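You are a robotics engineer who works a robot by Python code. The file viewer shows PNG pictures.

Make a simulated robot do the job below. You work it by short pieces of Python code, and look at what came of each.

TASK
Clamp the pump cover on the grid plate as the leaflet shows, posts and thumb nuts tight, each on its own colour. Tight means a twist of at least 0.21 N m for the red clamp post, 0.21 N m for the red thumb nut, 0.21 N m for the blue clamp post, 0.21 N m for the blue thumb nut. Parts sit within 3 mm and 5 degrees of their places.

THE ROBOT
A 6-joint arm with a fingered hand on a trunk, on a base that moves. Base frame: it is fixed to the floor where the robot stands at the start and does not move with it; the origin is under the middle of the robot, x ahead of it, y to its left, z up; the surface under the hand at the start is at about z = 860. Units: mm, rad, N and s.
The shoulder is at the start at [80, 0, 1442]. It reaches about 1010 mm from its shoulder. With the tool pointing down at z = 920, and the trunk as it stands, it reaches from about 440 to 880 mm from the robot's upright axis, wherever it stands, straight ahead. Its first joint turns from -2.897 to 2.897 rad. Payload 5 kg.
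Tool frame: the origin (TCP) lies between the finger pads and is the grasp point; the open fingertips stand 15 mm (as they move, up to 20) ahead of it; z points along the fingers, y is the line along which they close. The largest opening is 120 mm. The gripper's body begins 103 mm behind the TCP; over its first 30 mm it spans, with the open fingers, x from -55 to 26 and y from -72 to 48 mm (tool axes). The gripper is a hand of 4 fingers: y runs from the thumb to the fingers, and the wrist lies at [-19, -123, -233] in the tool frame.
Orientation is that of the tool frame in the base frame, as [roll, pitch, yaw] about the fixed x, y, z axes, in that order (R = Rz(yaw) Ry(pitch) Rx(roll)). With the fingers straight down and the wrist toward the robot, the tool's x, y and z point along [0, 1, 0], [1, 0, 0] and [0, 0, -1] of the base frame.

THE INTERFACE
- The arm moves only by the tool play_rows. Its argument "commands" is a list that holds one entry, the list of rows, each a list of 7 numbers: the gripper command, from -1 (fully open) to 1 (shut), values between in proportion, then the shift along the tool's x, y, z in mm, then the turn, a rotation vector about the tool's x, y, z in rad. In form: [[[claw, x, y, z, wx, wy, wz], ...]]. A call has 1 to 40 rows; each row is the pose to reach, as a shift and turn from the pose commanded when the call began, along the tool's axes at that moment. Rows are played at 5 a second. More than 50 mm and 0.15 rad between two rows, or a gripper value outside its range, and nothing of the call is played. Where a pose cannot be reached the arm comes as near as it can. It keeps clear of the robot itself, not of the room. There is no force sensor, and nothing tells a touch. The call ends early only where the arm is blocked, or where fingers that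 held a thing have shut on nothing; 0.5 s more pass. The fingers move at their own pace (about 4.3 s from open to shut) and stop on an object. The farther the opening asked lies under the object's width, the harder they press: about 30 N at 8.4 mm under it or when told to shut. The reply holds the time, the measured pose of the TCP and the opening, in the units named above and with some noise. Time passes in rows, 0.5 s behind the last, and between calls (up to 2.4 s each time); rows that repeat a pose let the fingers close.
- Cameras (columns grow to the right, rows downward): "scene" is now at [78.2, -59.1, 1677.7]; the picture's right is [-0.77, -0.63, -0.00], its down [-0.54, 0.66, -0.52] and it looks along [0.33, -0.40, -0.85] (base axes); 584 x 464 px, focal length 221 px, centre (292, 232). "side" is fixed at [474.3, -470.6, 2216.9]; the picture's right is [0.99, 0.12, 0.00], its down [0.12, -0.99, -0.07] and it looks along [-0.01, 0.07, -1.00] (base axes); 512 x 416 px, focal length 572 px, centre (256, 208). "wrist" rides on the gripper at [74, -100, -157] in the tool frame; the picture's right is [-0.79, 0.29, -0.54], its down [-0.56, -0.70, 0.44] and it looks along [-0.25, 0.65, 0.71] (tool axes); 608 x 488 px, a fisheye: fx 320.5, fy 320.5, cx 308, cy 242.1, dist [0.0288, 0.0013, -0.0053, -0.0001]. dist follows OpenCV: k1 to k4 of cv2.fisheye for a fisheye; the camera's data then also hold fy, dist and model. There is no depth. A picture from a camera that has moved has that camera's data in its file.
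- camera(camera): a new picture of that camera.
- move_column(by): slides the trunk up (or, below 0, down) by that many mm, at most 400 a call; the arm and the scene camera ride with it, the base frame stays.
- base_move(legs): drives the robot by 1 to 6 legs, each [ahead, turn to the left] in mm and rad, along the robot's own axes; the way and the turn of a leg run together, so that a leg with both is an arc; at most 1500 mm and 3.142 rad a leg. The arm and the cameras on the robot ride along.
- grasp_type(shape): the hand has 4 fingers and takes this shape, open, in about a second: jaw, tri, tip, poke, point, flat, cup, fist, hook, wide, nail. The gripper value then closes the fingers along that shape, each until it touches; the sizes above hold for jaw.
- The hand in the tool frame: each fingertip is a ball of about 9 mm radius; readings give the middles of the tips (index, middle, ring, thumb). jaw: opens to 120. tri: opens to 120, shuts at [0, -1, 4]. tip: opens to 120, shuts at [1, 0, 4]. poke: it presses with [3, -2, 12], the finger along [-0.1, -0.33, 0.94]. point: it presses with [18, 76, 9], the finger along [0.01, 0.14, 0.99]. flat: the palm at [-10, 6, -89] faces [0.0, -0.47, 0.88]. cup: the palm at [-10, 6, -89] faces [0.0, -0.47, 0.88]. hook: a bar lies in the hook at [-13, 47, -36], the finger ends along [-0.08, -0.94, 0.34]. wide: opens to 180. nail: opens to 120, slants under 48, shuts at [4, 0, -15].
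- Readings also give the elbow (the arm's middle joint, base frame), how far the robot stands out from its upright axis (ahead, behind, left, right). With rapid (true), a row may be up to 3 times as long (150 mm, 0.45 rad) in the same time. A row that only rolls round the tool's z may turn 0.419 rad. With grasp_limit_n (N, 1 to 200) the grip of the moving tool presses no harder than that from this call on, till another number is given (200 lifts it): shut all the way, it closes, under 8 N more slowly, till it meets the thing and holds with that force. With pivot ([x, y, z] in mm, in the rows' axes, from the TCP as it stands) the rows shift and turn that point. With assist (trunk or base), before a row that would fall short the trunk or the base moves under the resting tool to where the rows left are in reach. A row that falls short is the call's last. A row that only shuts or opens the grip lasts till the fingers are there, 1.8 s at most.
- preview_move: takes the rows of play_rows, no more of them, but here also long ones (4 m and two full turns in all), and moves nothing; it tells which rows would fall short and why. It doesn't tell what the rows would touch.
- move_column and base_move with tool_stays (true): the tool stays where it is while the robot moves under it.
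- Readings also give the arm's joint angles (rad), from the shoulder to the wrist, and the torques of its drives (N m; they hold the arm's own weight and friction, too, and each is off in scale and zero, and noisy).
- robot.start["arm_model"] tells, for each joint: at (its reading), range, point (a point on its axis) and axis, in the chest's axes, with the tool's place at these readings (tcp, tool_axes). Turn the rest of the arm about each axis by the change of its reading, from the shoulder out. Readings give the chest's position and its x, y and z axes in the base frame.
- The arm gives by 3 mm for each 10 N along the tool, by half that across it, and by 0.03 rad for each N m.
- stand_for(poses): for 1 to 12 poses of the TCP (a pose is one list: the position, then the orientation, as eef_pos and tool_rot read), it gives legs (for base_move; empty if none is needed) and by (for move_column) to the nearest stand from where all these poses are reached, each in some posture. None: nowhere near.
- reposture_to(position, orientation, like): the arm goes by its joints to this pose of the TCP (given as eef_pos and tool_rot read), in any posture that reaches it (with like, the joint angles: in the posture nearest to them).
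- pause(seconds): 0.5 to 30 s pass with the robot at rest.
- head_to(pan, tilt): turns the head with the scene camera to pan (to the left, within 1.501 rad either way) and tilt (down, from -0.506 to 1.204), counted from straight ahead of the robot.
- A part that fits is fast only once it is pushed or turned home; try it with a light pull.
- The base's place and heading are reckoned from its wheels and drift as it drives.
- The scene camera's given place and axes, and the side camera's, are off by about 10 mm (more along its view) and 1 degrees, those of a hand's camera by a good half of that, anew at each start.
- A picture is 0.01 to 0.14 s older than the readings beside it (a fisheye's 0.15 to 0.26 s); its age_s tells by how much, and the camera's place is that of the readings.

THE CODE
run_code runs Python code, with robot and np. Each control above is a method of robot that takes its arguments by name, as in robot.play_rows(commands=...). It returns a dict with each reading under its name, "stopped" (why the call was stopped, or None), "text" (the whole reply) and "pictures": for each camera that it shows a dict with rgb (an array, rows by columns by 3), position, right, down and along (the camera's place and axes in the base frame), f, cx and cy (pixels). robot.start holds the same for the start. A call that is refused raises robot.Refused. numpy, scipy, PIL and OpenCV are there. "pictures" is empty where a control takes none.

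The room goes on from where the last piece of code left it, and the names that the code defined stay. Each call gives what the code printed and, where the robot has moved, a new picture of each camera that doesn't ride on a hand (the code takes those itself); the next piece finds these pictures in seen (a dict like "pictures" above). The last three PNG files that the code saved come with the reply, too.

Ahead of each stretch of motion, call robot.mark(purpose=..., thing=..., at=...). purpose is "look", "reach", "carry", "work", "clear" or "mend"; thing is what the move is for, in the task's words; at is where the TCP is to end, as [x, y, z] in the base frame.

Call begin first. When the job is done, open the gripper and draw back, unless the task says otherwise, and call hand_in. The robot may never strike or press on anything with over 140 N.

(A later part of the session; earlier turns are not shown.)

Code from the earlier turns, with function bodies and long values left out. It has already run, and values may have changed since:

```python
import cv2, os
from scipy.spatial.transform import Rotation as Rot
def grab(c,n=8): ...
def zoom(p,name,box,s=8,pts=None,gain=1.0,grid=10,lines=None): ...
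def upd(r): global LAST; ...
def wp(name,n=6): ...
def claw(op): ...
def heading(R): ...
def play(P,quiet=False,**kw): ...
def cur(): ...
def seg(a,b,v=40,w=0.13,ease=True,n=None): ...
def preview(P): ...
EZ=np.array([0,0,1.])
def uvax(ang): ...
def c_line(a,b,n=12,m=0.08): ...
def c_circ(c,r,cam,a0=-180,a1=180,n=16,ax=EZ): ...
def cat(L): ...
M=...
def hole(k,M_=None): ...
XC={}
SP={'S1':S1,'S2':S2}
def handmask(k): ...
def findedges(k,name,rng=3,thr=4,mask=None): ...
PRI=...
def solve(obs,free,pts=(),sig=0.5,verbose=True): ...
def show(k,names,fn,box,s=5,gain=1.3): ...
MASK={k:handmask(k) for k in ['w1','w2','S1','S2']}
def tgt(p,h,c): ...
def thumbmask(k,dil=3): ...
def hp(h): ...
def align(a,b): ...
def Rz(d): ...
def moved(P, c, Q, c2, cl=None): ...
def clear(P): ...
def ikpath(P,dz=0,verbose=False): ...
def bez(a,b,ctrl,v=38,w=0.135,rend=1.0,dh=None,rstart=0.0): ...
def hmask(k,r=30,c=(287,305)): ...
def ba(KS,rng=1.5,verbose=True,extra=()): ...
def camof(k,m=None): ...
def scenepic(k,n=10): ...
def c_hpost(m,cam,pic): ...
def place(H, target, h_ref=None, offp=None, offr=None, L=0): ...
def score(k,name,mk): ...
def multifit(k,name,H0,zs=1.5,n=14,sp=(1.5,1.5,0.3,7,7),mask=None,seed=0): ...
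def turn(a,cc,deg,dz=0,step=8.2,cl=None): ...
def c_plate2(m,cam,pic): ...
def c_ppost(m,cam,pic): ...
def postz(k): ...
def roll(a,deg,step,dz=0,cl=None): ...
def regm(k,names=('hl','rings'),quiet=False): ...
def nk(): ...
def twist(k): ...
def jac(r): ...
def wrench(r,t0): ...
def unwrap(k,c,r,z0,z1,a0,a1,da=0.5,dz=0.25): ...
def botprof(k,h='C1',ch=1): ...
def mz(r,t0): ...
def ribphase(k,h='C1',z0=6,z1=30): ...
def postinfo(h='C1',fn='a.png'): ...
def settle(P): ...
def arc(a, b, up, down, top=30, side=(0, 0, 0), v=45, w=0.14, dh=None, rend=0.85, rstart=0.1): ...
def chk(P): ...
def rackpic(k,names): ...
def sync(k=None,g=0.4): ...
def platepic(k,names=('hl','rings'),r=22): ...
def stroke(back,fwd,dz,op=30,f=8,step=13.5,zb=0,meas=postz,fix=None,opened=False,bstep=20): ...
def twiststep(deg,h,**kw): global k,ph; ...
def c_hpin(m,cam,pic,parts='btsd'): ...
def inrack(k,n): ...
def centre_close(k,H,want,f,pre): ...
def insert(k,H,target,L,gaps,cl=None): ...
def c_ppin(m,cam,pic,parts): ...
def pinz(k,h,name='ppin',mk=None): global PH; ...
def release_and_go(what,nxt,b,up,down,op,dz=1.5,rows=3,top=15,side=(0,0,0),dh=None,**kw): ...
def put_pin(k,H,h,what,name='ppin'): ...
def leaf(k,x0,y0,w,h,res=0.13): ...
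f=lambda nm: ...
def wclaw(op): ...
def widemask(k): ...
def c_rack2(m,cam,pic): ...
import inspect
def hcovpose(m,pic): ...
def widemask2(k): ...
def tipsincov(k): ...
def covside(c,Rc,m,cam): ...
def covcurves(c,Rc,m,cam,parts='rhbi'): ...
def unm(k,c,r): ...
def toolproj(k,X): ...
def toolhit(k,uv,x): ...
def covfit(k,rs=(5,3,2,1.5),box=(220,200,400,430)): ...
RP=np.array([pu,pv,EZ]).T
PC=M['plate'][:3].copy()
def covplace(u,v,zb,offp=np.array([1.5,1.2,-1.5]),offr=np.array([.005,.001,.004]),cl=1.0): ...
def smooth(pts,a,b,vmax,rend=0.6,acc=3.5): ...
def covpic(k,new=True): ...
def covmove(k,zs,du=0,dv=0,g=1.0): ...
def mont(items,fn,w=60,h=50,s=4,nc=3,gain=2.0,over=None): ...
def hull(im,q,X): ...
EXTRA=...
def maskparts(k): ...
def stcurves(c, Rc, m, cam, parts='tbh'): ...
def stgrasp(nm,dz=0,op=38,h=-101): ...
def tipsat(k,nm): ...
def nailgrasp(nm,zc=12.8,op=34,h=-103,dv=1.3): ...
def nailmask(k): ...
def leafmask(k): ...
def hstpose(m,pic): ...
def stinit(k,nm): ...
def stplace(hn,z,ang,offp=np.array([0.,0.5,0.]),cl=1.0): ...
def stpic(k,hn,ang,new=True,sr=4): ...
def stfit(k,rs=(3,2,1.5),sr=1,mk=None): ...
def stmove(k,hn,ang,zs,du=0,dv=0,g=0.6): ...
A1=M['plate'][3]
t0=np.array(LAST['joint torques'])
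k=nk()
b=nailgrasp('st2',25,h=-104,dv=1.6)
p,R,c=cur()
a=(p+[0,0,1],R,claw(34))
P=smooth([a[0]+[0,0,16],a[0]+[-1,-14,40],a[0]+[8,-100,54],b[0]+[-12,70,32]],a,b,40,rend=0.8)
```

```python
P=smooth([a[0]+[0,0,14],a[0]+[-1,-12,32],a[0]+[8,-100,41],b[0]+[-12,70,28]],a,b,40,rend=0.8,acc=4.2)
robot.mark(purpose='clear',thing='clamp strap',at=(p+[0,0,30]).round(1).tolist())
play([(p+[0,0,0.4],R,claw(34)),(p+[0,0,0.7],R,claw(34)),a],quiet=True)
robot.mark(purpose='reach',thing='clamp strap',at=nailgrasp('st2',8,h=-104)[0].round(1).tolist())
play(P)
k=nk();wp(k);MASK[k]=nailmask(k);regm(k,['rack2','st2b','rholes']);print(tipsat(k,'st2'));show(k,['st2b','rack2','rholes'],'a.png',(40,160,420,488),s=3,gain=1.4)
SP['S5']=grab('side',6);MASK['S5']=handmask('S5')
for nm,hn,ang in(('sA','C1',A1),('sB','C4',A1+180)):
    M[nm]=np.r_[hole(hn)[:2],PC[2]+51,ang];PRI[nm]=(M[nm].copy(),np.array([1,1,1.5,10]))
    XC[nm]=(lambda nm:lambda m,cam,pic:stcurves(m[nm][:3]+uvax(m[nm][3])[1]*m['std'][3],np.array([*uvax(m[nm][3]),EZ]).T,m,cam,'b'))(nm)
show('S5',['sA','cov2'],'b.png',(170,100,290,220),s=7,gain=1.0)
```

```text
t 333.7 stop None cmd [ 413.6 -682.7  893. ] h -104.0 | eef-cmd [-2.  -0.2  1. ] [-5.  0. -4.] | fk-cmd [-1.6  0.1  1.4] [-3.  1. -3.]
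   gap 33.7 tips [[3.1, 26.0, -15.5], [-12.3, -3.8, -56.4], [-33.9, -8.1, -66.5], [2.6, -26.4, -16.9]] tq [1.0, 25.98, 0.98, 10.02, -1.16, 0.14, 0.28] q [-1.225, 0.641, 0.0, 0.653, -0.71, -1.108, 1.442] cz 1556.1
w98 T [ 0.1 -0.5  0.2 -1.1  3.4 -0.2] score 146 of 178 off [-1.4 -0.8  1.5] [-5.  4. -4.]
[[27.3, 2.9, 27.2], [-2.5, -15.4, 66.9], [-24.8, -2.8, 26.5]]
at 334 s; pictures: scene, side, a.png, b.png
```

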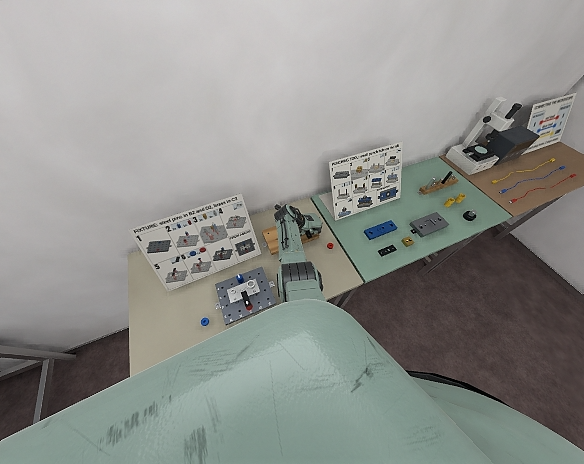

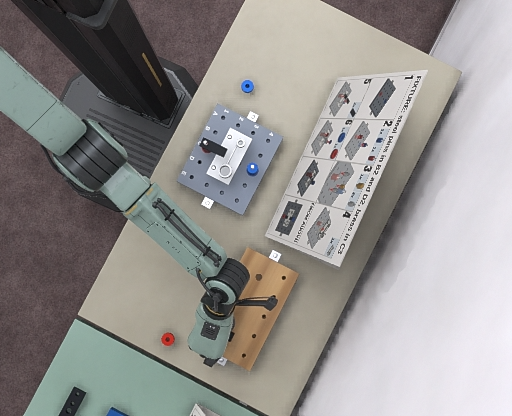

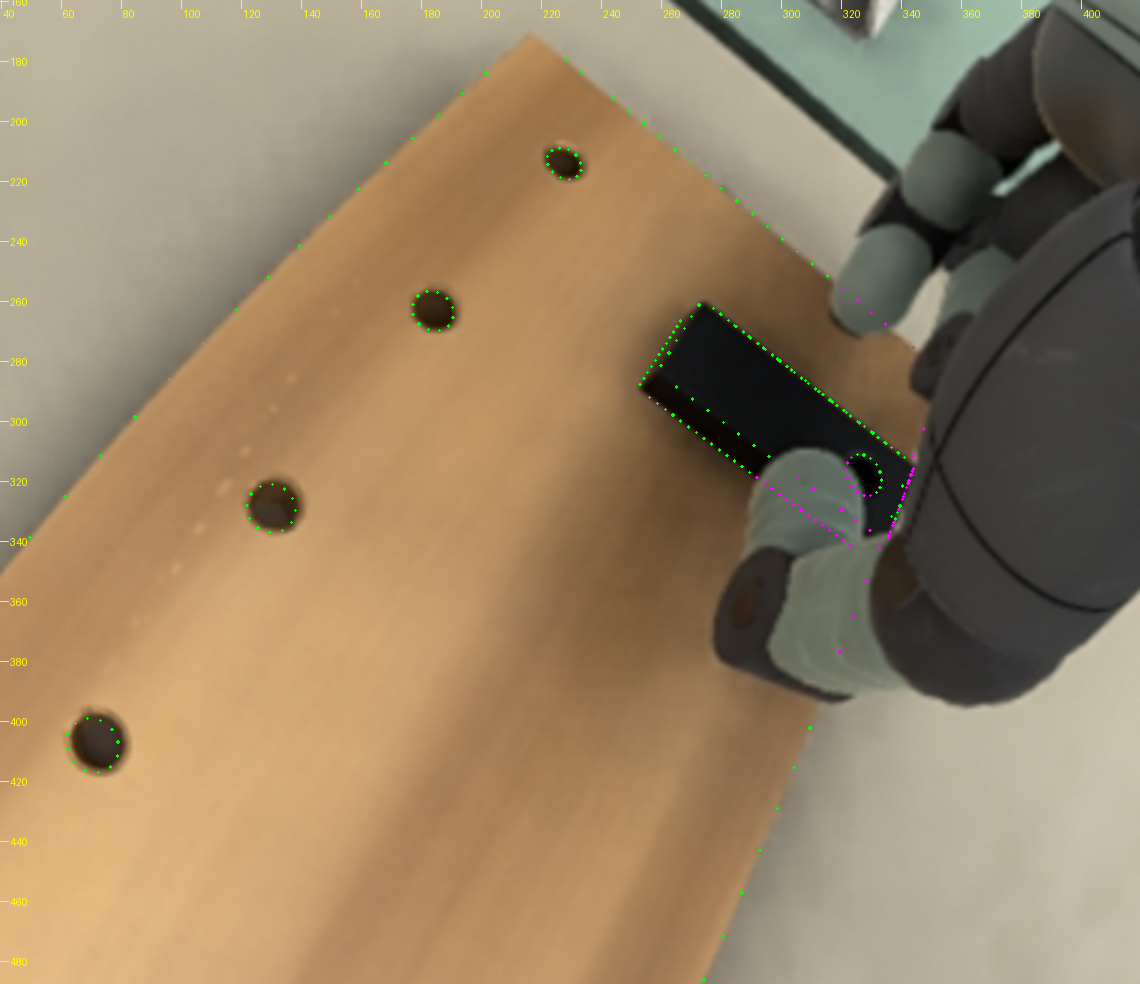

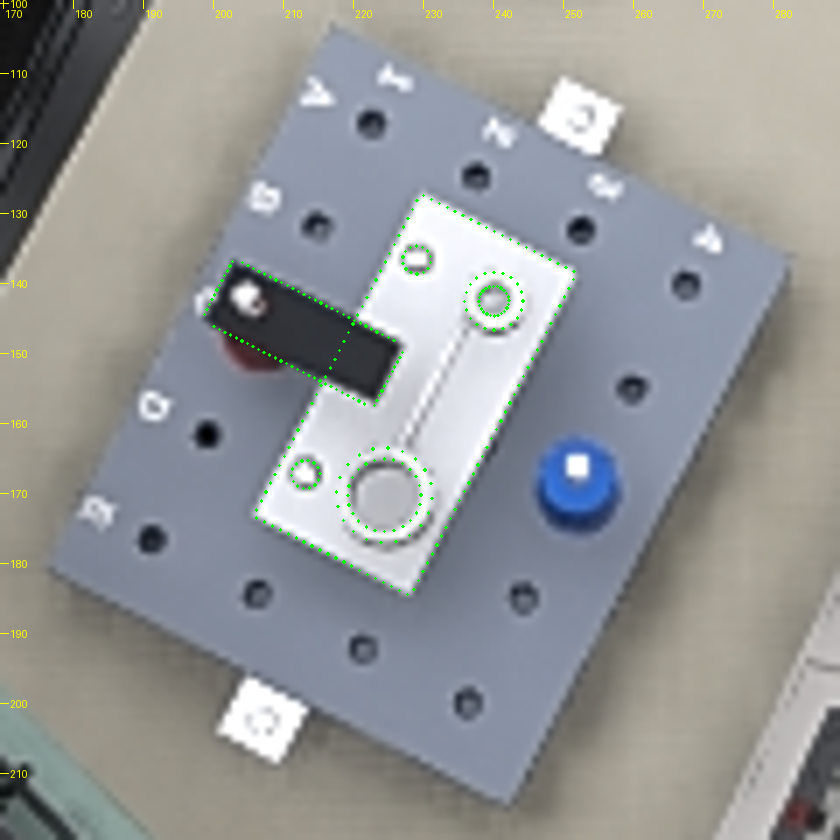

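```python
t0=np.array(LAST['joint torques']);sync(k);g=nailgrasp('st2',7.8,h=-104,dv=1.6)
P=seg(cur(),g,n=5);play(P+[(g[0],g[1],claw(28)),(g[0],g[1],1.0)],grasp_limit_n=8)
k=nk();wp(k);MASK[k]=nailmask(k);regm(k,['rack2','rholes']);print(tipsat(k,'st2'),mz(LAST,t0))
stinit(k,'st2');HSP=M['HS'].copy();stfit(k,(4,3,2,1.5),sr=0.3)
```

```text
t 336.4 stop None cmd [ 413.6 -682.7  875.8] h -104.0 | eef-cmd [0.2 0.8 1.1] [-5.  2. -2.] | fk-cmd [0.9 1.2 1.3] [-5.  1. -3.]
   gap 20.6 tips [[3.8, 18.3, -14.9], [-11.1, -4.4, -67.2], [-33.3, -7.0, -75.2], [3.2, -19.3, -17.7]] tq [1.4, 24.26, 0.8, 8.22, -0.75, -0.07, 0.14] q [-1.229, 0.7, 0.0, 0.483, -0.752, -1.028, 1.531] cz 1555.8
w99 T [ 0.9  1.1  0.4 -5.5  1.2 -2.1] score 72 of 89 off [1.8 2.1 1.8] [-10.   1.  -5.]
[[15.6, 4.8, 9.5], [-7.8, -12.6, 60.7], [-21.8, 0.4, 10.6]] [-0.75 -0.03  3.23 -0.08]
before [  0.6   2.3 -15.3   4.5  -0.4   9.9]
HS [  0.34   1.16 -15.63   4.44  -0.15   8.9 ] +- [0.14 0.3  0.38 0.21 0.69 0.69]
[('w99', 'hst', 54, 0.14)]
tips [[16.8, 5.0, 0.0], [-20.7, 1.0, 1.2]]
at 336 s; pictures: scene, side, a.png
```

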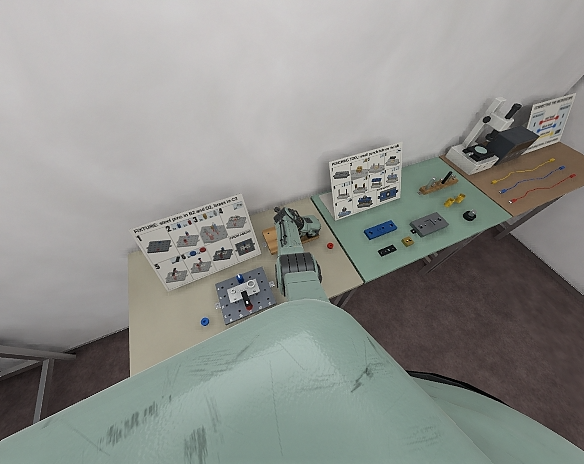

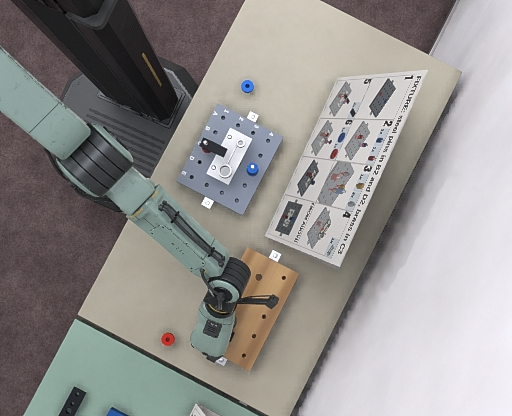

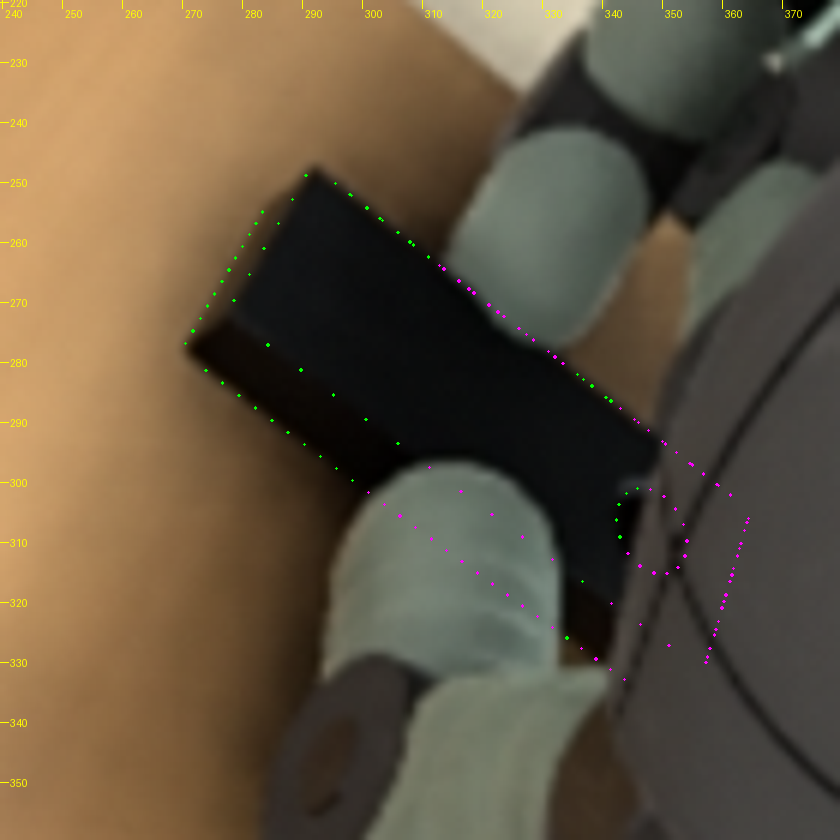

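```python
HSP=np.array([1.3,-0.2,-17.1,3,-0.3,7.5]);M['HS']=HSP.copy();A2=A1+180
b=stplace('C4',71,A2);a=cur()
P=arc(a,b,22,4,top=18,side=(-70,20,0),v=35,w=0.145,dh=heading(b[1])-heading(a[1]),rstart=0.1,rend=0.97)
chk(P);print(ikpath(P))
```

```text
29 rows; leaflet 83.4 ik 0.25
[[414, -683, 878, -104], [414, -683, 884, -104], [414, -683, 894, -103], [413, -681, 906, -97], [411, -675, 917, -91], [409, -663, 926, -84], [406, -649, 933, -77], [403, -632, 939, -70], [400, -614, 943, -63], [398, -596, 947, -55], [396, -577, 950, -47], [394, -558, 952, -39], [393, -539, 954, -31], [392, -519, 956, -23], [392, -500, 957, -15], [393, -480, 958, -7], [393, -461, 959, 2], [395, -441, 959, 10], [396, -422, 959, 18], [399, -402, 959, 26], [402, -383, 959, 33], [405, -364, 958, 41], [409, -345, 957, 48], [414, -326, 955, 55], [419, -308, 952, 61], [423, -297, 948, 68], [424, -295, 943, 73], [424, -295, 942, 74], [424, -295, 941, 74]]
[0.47, 0.53, 0.63, 0.79, 0.91, 0.91, 0.92, 0.94, 0.95, 0.95, 0.95, 0.94, 0.91, 0.88, 0.83, 0.78, 0.72, 0.66, 0.6, 0.54, 0.48, 0.43, 0.39, 0.35, 0.32, 0.29, 0.26, 0.26, 0.25]
at 336 s; pictures: none, as the robot has not moved
```

```python
robot.mark(purpose='carry',thing='clamp strap',at=stplace('C4',40,A2)[0].round(1).tolist())
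play(P)
EXTRA.append([hole('C1')+RP@[i*13,j,z] for i in(-1,1) for j in(-13,53) for z in(40,52)])
k=nk();stpic(k,'C4',A2);show(k,['hl','pl2','studs','sA'],'b.png',(40,120,420,480),s=3)
```

```text
t 342.6 stop None cmd [ 423.9 -295.4  941.2] h 74.2 | eef-cmd [1.4 2.4 0.2] [ 1. -4. -2.] | fk-cmd [0.6 2.1 0.6] [ 0. -6. -2.]
   gap 19.3 tips [[5.0, 17.9, -15.0], [-11.7, -3.2, -69.1], [-33.4, -6.1, -77.6], [2.5, -19.2, -16.9]] tq [0.86, 18.82, 1.06, 9.69, 1.31, -0.28, 0.27] q [-1.403, 0.323, 0.0, 1.328, 0.677, -1.747, -1.669] cz 1556.2
HS [  1.39  -0.78 -16.8    3.     0.54   4.76] +- [0.15 0.3  0.4  1.15 1.13 0.89]
[('w100', 'hst', 52, 0.16)]
tips [[18.5, 4.5, -1.3], [-18.4, 0.2, -0.5]]
w100 T [-1.4 -0.9  0.2  1.6  2.9  6.6] score 94 of 139 off [-0.5  1.1  0.7] [ 2. -1.  5.]
hole bottom [-0.43 -0.79 71.18] rot [ 0.4 -0.1  1.8]
at 343 s; pictures: scene, side, a.png, b.png
```

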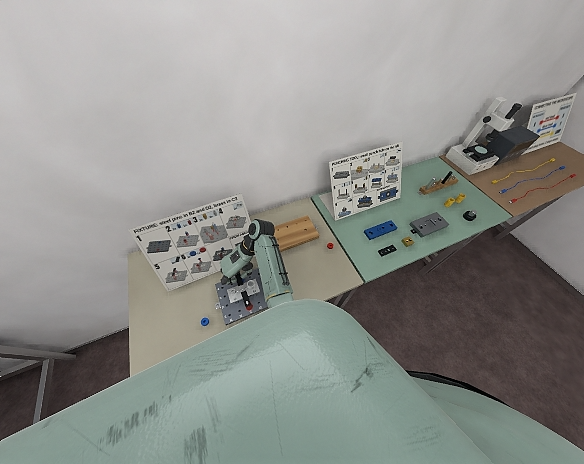

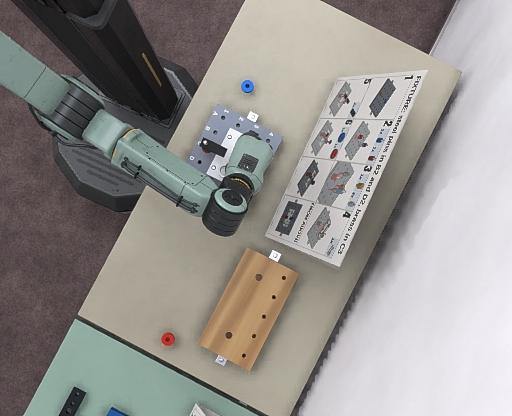

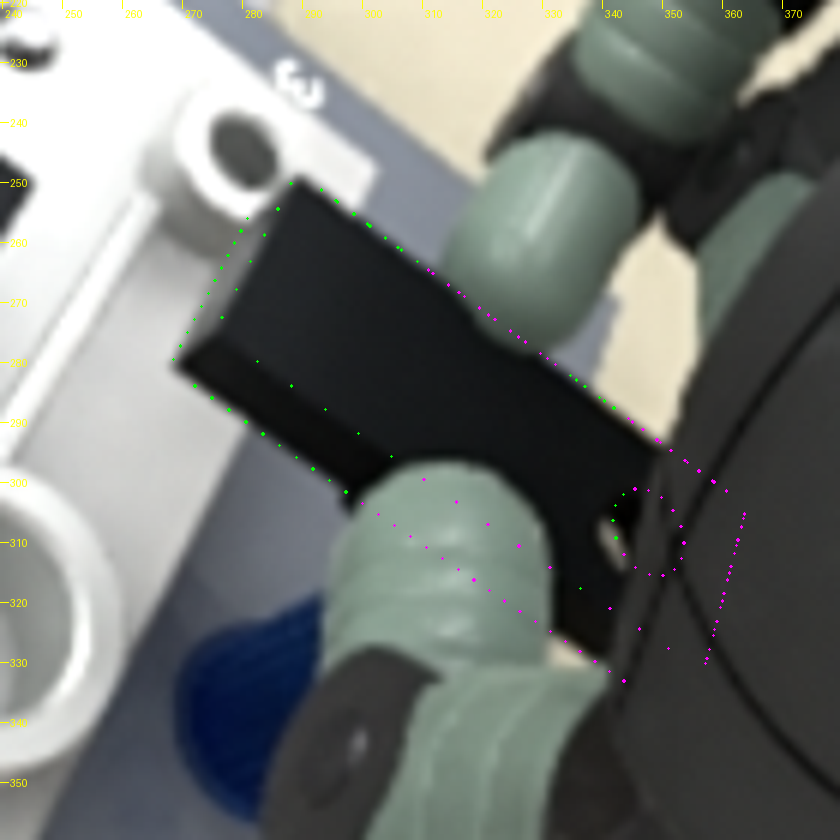

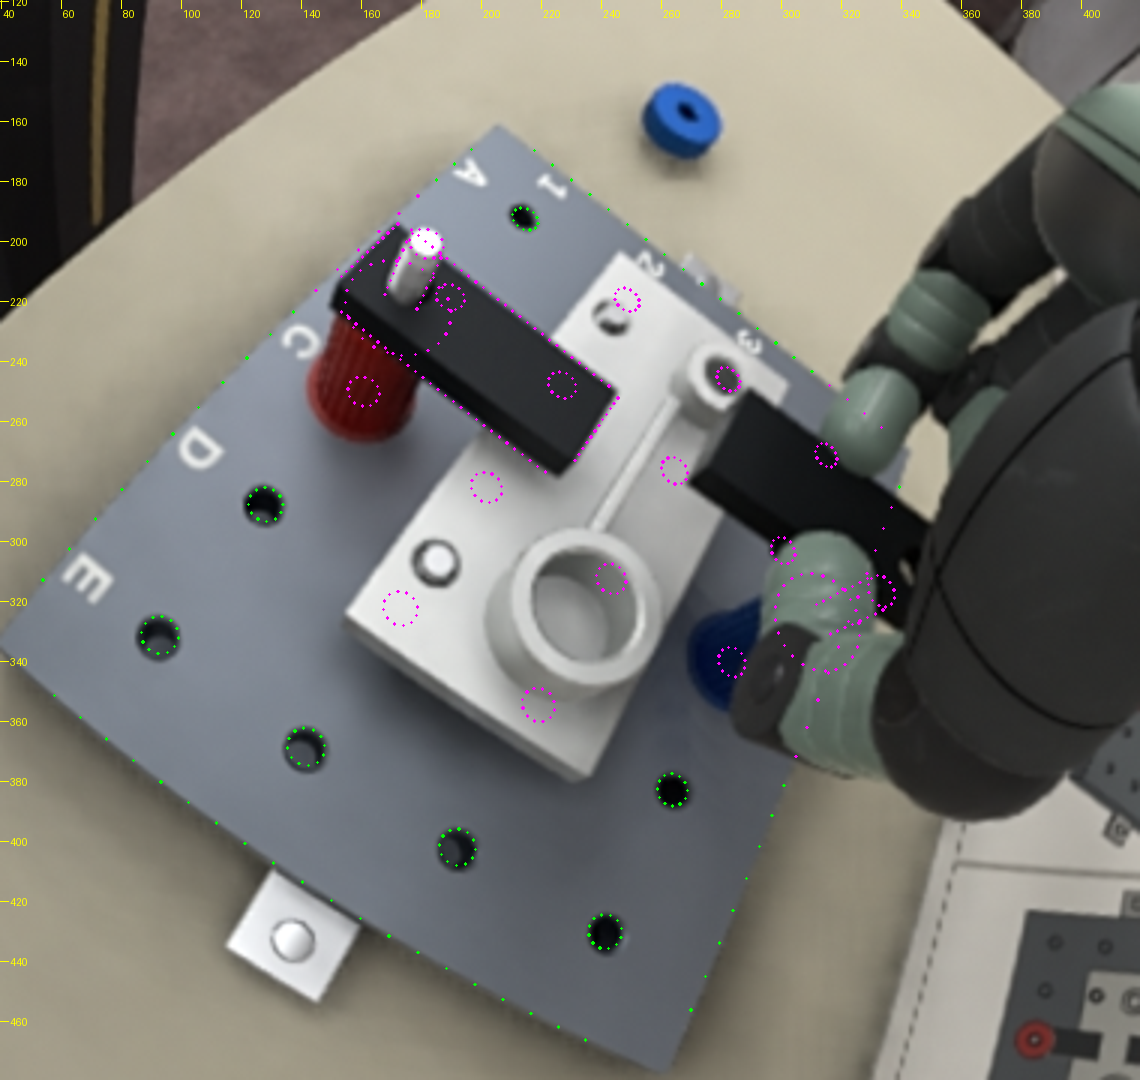

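```python
HSP=M['HS'].copy()
play(stmove(k,'C4',A2,[69,66.9,66.6]))
k=nk();stpic(k,'C4',A2)
```

```text
t 343.5 stop None cmd [ 424.3 -294.6  937.2] h 72.5 | eef-cmd [ 0.9  1.7 -1.3] [ 5. -0.  1.] | fk-cmd [ 0.9  0.3 -0.7] [4. 2. 1.]
   gap 17.8 tips [[3.8, 17.5, -15.1], [-11.7, -3.2, -69.1], [-33.4, -6.1, -77.6], [3.9, -19.2, -17.1]] tq [1.19, 19.92, 0.71, 9.11, 1.31, -0.31, 0.15] q [-1.4, 0.319, 0.0, 1.318, 0.677, -1.723, -1.658] cz 1556.2
HS [  1.42  -0.91 -16.7    3.1   -1.33   8.02] +- [0.15 0.32 0.41 1.11 1.09 0.87]
[('w101', 'hst', 51, 0.19)]
tips [[18.2, 3.9, -1.0], [-18.4, 1.0, -0.1]]
w101 T [-0.8 -0.7  1.  -0.2  3.4  2.9] score 88 of 139 off [ 0.8 -0.2  0.4] [4. 5. 4.]
hole bottom [ 0.77  1.01 67.15] rot [-0.6 -0.  -1.8]
at 344 s; pictures: scene, side, a.png
```

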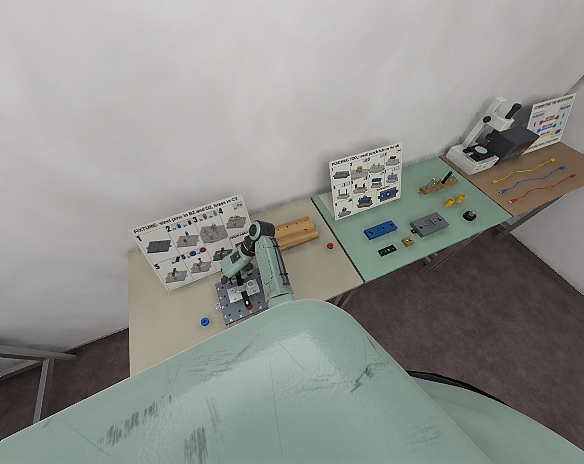

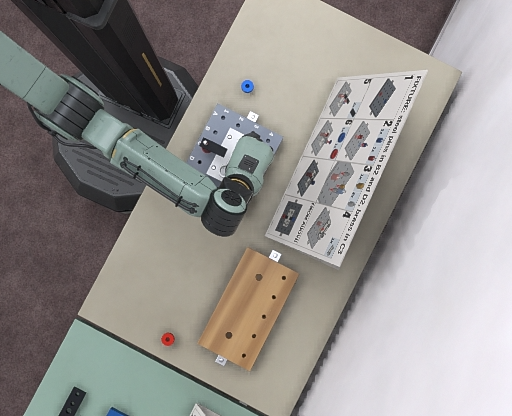

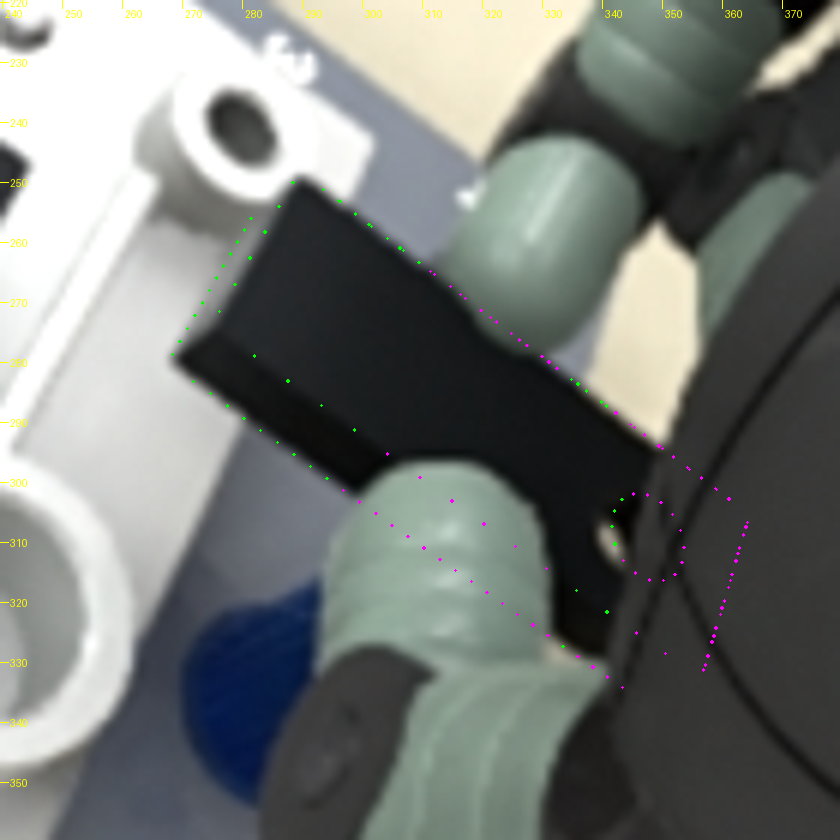

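```python
def stcurves2(c,Rc,m,cam):
    u,v,w=Rc.T;a,b,th,d,rh=m['std'];P=[c+u*i*b+v*j*a for i,j in [(-1,-1),(1,-1),(1,1),(-1,1)]]
    return cat([c_line(P[1],P[2],80,0.02),c_line(P[2],P[3],16,0.08),c_line(P[3]-th*w,P[0]-th*w,80,0.02),c_line(P[3],P[0],30,0.03),c_line(P[3],P[3]-th*w,5,0.2)])
XC['hst']=lambda m,cam,pic:stcurves2(*hstpose(m,pic),m,cam)
MS=np.zeros((488,608),np.uint8);cv2.line(MS,(313,314),(311,335),255,39);cv2.line(MS,(327,264),(335,250),255,32);cv2.fillPoly(MS,[np.array([(338,331),(346,296),(355,270),(400,250),(400,380),(300,380),(300,331)],np.int32)],255)
_stfit=stfit
def stfit(k,rs=(2,1.5,1.5),sr=1,mk=None): _stfit(k,rs,sr,MS)
for kk in('w100',k): stpic(kk,'C4',A2,False,sr=2)
```

```text
HS [  1.1   -0.45 -16.29   2.75  -1.24   6.38] +- [0.18 0.29 0.4  0.79 1.6  1.2 ]
[('w100', 'hst', 102, 0.1)]
tips [[18.1, 5.1, -0.7], [-18.8, 0.2, 0.1]]
w100 T [-1.4 -0.9  0.2  1.6  2.6  5.9] score 93 of 141 off [-0.5  1.1  0.7] [ 2. -1.  4.]
hole bottom [-0.45 -0.32 71.03] rot [-0.6 -0.3  0.9]
HS [  1.29  -0.42 -16.05   2.86  -0.92   7.76] +- [0.18 0.29 0.4  0.74 1.56 1.17]
[('w101', 'hst', 108, 0.13)]
tips [[17.7, 3.9, -0.4], [-18.9, 1.1, 0.5]]
w101 T [-0.6  0.5  0.4 -4.7  1.1 -2.6] score 88 of 133 off [ 1.   1.  -0.3] [-1.  3. -2.]
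hole bottom [-0.92  0.78 65.86] rot [-0.6  0.  -2. ]
at 344 s; pictures: a.png
```

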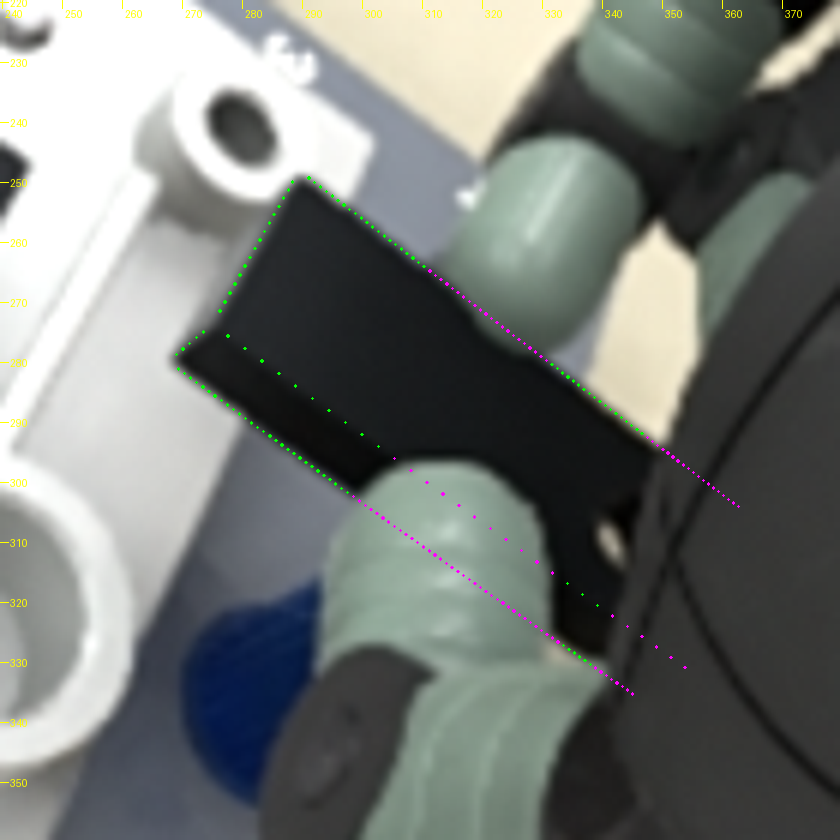

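```python
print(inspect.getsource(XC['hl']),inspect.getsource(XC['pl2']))
M['hr2']=np.array([4.7]);PRI['hr2']=(np.array([4.7]),np.array([0.5]))
XC['hl2']=lambda m,cam,pic:cat([c_circ(hole(L+j,m),m['hr2'][0],cam,n=16) for L in 'ABCDE' for j in '1234'])
def covmask(k,held=True):
    q=camof(k);im=nailmask(k)
    if held:
        c,Rc=hstpose(M,q);hull(im,q,[c+Rc@[i*13,j*33,z] for i in(-1,1) for j in(-1,1) for z in(-11,0)])
    if int(k[1:])>=100:
        for X in EXTRA[2:]: hull(im,q,X)
    return im
ks=['w94','w95','w96','w100','w101']
for rng in (2,1.5,1.2): solve([findedges(kk,nm,rng) for kk in ks for nm in('hl2','pl2')]+[findedges(kk,'cov2',rng,mask=covmask(kk)) for kk in ks],['hr2','cov']+['T'+kk for kk in ks],verbose=rng==1.2)
print((M['cov'][:3]-PC)@RP)
c,Rc=hstpose(M,camof(k));print(((c+Rc@[0,-M['std'][3],-M['std'][2]]-hole('C4'))@RP).round(2))
show(k,['hl2','pl2','studs','cov2'],'b.png',(80,180,340,460),s=4,gain=1.1)
```

```text
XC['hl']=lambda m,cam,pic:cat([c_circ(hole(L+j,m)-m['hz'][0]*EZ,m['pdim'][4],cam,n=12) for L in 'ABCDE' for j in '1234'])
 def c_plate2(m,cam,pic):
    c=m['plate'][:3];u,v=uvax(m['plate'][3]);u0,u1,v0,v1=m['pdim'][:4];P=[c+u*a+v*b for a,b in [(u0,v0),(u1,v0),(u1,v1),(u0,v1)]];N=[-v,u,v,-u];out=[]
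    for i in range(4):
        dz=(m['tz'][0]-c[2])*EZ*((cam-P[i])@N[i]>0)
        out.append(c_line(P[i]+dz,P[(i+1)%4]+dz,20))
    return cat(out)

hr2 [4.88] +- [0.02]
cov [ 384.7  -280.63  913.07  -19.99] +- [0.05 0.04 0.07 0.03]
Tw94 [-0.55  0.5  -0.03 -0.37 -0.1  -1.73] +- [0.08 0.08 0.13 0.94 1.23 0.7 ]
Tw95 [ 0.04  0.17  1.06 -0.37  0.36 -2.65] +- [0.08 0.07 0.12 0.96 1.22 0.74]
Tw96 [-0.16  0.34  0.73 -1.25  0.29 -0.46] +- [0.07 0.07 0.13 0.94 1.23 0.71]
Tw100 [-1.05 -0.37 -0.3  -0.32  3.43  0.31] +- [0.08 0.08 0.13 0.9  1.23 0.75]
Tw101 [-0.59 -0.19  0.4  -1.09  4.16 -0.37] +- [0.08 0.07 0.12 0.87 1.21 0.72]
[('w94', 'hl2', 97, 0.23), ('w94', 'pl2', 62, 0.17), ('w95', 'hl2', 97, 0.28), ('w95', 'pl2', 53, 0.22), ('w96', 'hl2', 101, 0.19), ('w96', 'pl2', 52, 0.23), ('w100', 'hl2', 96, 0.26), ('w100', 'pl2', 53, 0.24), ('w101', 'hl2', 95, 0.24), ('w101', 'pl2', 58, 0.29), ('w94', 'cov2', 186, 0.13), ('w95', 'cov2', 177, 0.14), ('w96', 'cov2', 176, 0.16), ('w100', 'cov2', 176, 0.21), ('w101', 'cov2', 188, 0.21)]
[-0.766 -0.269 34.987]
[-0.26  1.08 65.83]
at 344 s; pictures: b.png
```

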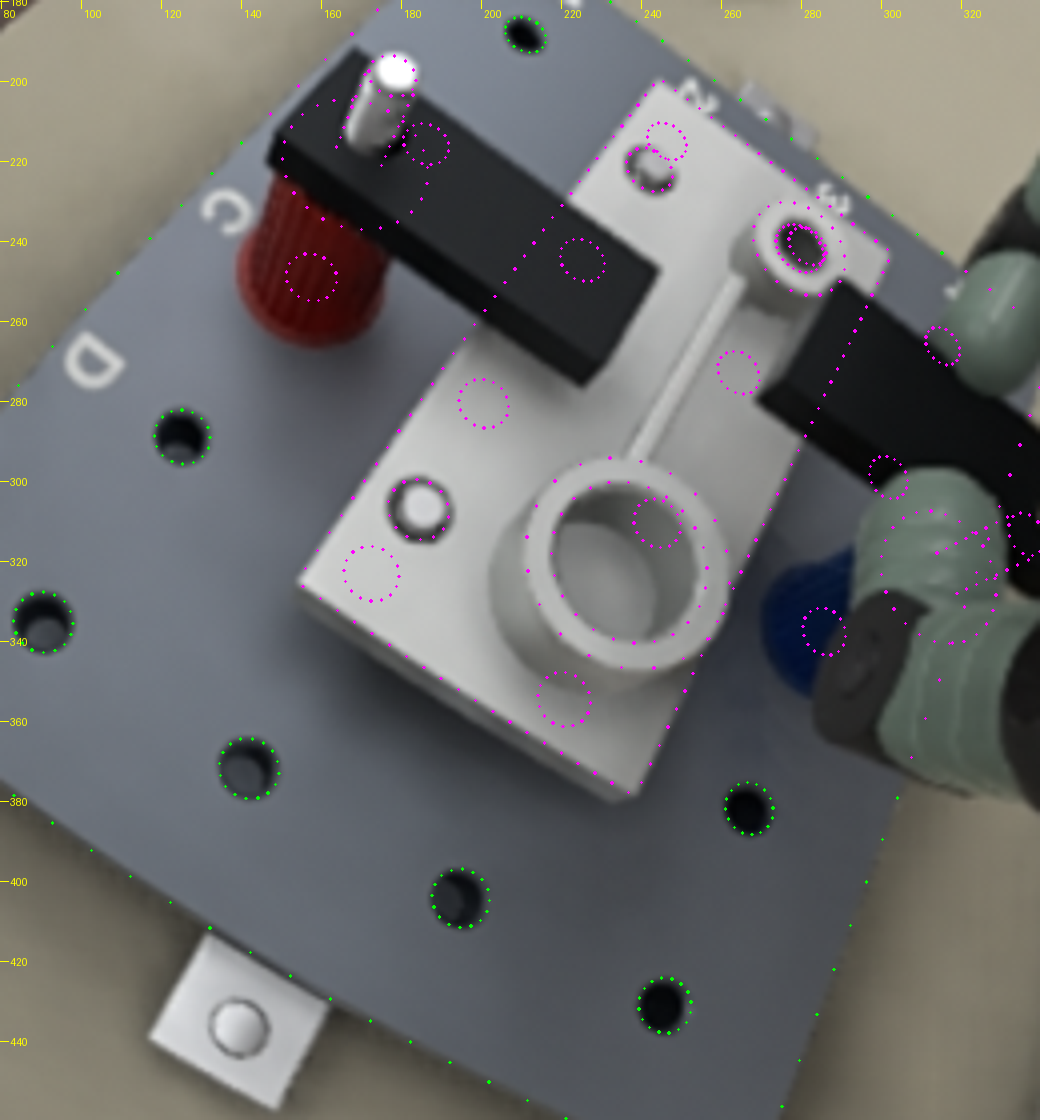

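```python
def reg2(k,cm):
    M.setdefault('T'+k,np.zeros(6))
    for rng in (4,2.5,1.5,1.2): O=[findedges(k,nm,rng) for nm in('hl2','pl2')]+[findedges(k,'cov2',rng,mask=cm)];solve(O,['T'+k],verbose=rng==1.2)
def stpic(k,hn,ang,new=True,sr=2):
    if new: wp(k)
    MASK[k]=nailmask(k);M.setdefault('T'+k,np.zeros(6));stfit(k,(3,2,1.5),sr=sr);maskparts(k);c,Rc=hstpose(M,camof(k));hull(MASK[k],camof(k),[c+Rc@[i*13,j*33,z] for i in(-1,1) for j in(-1,1) for z in(-11,0)])
    reg2(k,covmask(k));c,Rc=hstpose(M,camof(k));hb=c+Rc@[0,-M['std'][3],-M['std'][2]]
    print('hole bottom',((hb-hole(hn))@RP).round(2),'rot',np.degrees(Rot.from_matrix(np.array([*uvax(ang),EZ])@Rc).as_rotvec()).round(1))
t0=np.array(LAST['joint torques'])
play(stmove(k,'C4',A2-0.4,[65.5,64,62,60.1,59.8],du=-0.25,dv=0.35,g=0.3))
k=nk();stpic(k,'C4',A2);print(mz(LAST,t0))
```

```text
t 344.8 stop None cmd [ 424.4 -294.5  931. ] h 73.8 | eef-cmd [ 0.4  0.9 -0.6] [ 1. -1. -4.] | fk-cmd [0.  0.3 0.3] [ 2. -3. -6.]
   gap 17.7 tips [[3.8, 17.5, -15.1], [-11.7, -3.2, -69.1], [-33.4, -6.1, -77.6], [3.9, -19.2, -17.1]] tq [0.9, 19.06, 0.93, 9.98, 1.31, -0.45, 0.23] q [-1.401, 0.323, 0.0, 1.297, 0.674, -1.719, -1.681] cz 1556.2
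HS [  1.41  -0.98 -16.2    3.06  -4.42  12.5 ] +- [0.14 0.3  0.41 0.74 1.4  1.06]
[('w102', 'hst', 104, 0.14)]
tips [[18.1, 4.7, -0.4], [-18.4, 0.2, 0.4]]
Tw102 [-0.28 -0.84 -0.87  0.63  2.8   0.11] +- [0.05 0.06 0.11 0.79 1.06 0.68]
[('w102', 'hl2', 93, 0.23), ('w102', 'pl2', 48, 0.24), ('w102', 'cov2', 188, 0.25)]
hole bottom [ 1.79  0.56 59.55] rot [-2.3 -0.1 -3.5]
[ 0.68  0.15 -1.08  0.04]
at 345 s; pictures: scene, side, a.png
```

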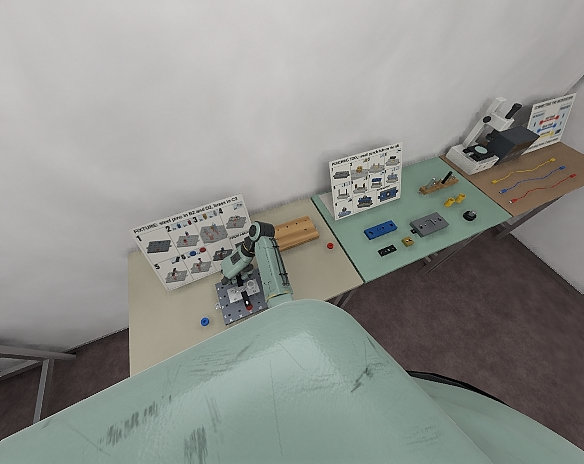

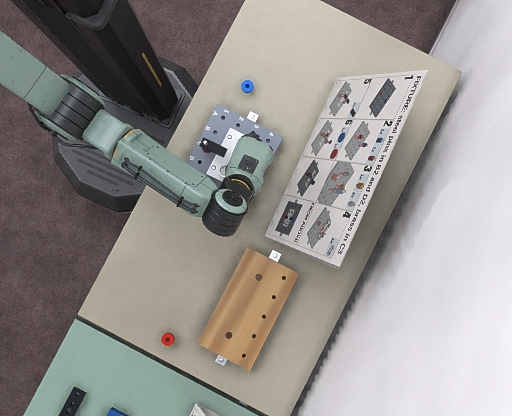

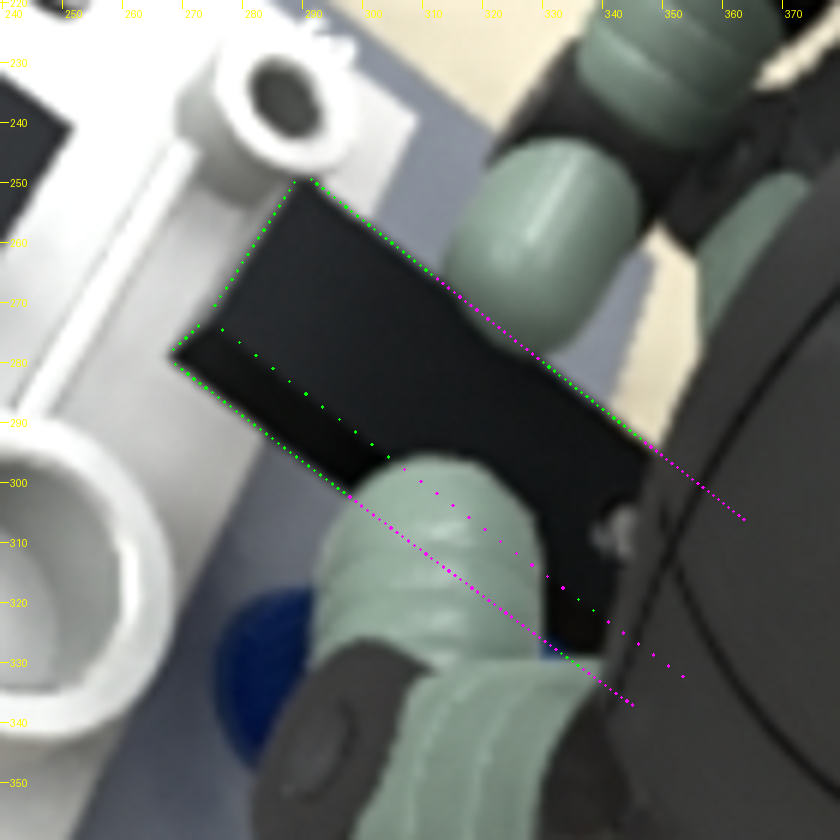

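```python
HSP=np.array([1.4,-0.6,-16.4,3,-0.8,9]);stpic(k,'C4',A2,False,sr=0.3)
t0=np.array(LAST['joint torques'])
play(stmove(k,'C4',A2,[58,54.3,50,46,43,41,40.1,39.8],du=0.3,dv=0.3,g=0.3))
k=nk();stpic(k,'C4',A2,sr=0.3);print(mz(LAST,t0));show(k,['sA','sB'],'b.png',(160,150,400,380),4,gain=1.2)
```

```text
HS [  1.5   -0.75 -15.9    2.99  -1.66  10.38] +- [0.13 0.28 0.37 0.2  0.77 0.64]
[('w102', 'hst', 107, 0.14)]
tips [[17.9, 4.2, -0.2], [-18.6, 0.5, 0.7]]
Tw102 [-0.29 -0.86 -0.83  0.33  2.82 -0.13] +- [0.05 0.06 0.11 0.8  1.06 0.68]
[('w102', 'hl2', 93, 0.24), ('w102', 'pl2', 48, 0.27), ('w102', 'cov2', 188, 0.24)]
hole bottom [ 1.15  0.24 58.76] rot [-0.7 -0.1 -2.3]
t 346.7 stop None cmd [ 424.3 -294.7  911. ] h 75.8 | eef-cmd [0.2 0.8 2.2] [-5. -5.  3.] | fk-cmd [-0.   0.2  2.9] [-4. -3.  3.]
   gap 17.8 tips [[3.8, 17.5, -15.1], [-11.7, -3.2, -69.1], [-33.4, -6.1, -77.6], [4.2, -18.5, -15.6]] tq [-0.13, 17.7, 1.08, 9.08, 1.4, -0.36, 0.18] q [-1.407, 0.344, 0.0, 1.216, 0.66, -1.696, -1.747] cz 1556.3
HS [  1.24  -0.19 -15.74   3.06  -0.87   8.81] +- [0.14 0.29 0.37 0.2  0.78 0.67]
[('w103', 'hst', 101, 0.13)]
tips [[17.4, 4.1, -0.1], [-18.5, 1.3, -0.7]]
Tw103 [-0.18 -0.81 -0.48  0.9   3.17  0.54] +- [0.04 0.06 0.1  0.74 1.04 0.66]
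[('w103', 'hl2', 96, 0.26), ('w103', 'pl2', 48, 0.27), ('w103', 'cov2', 185, 0.23)]
hole bottom [-0.34  0.97 42.23] rot [-0.2  0.3  1. ]
[-0.27  1.89  2.93 -0.04]
at 347 s; pictures: scene, side, a.png, b.png
```

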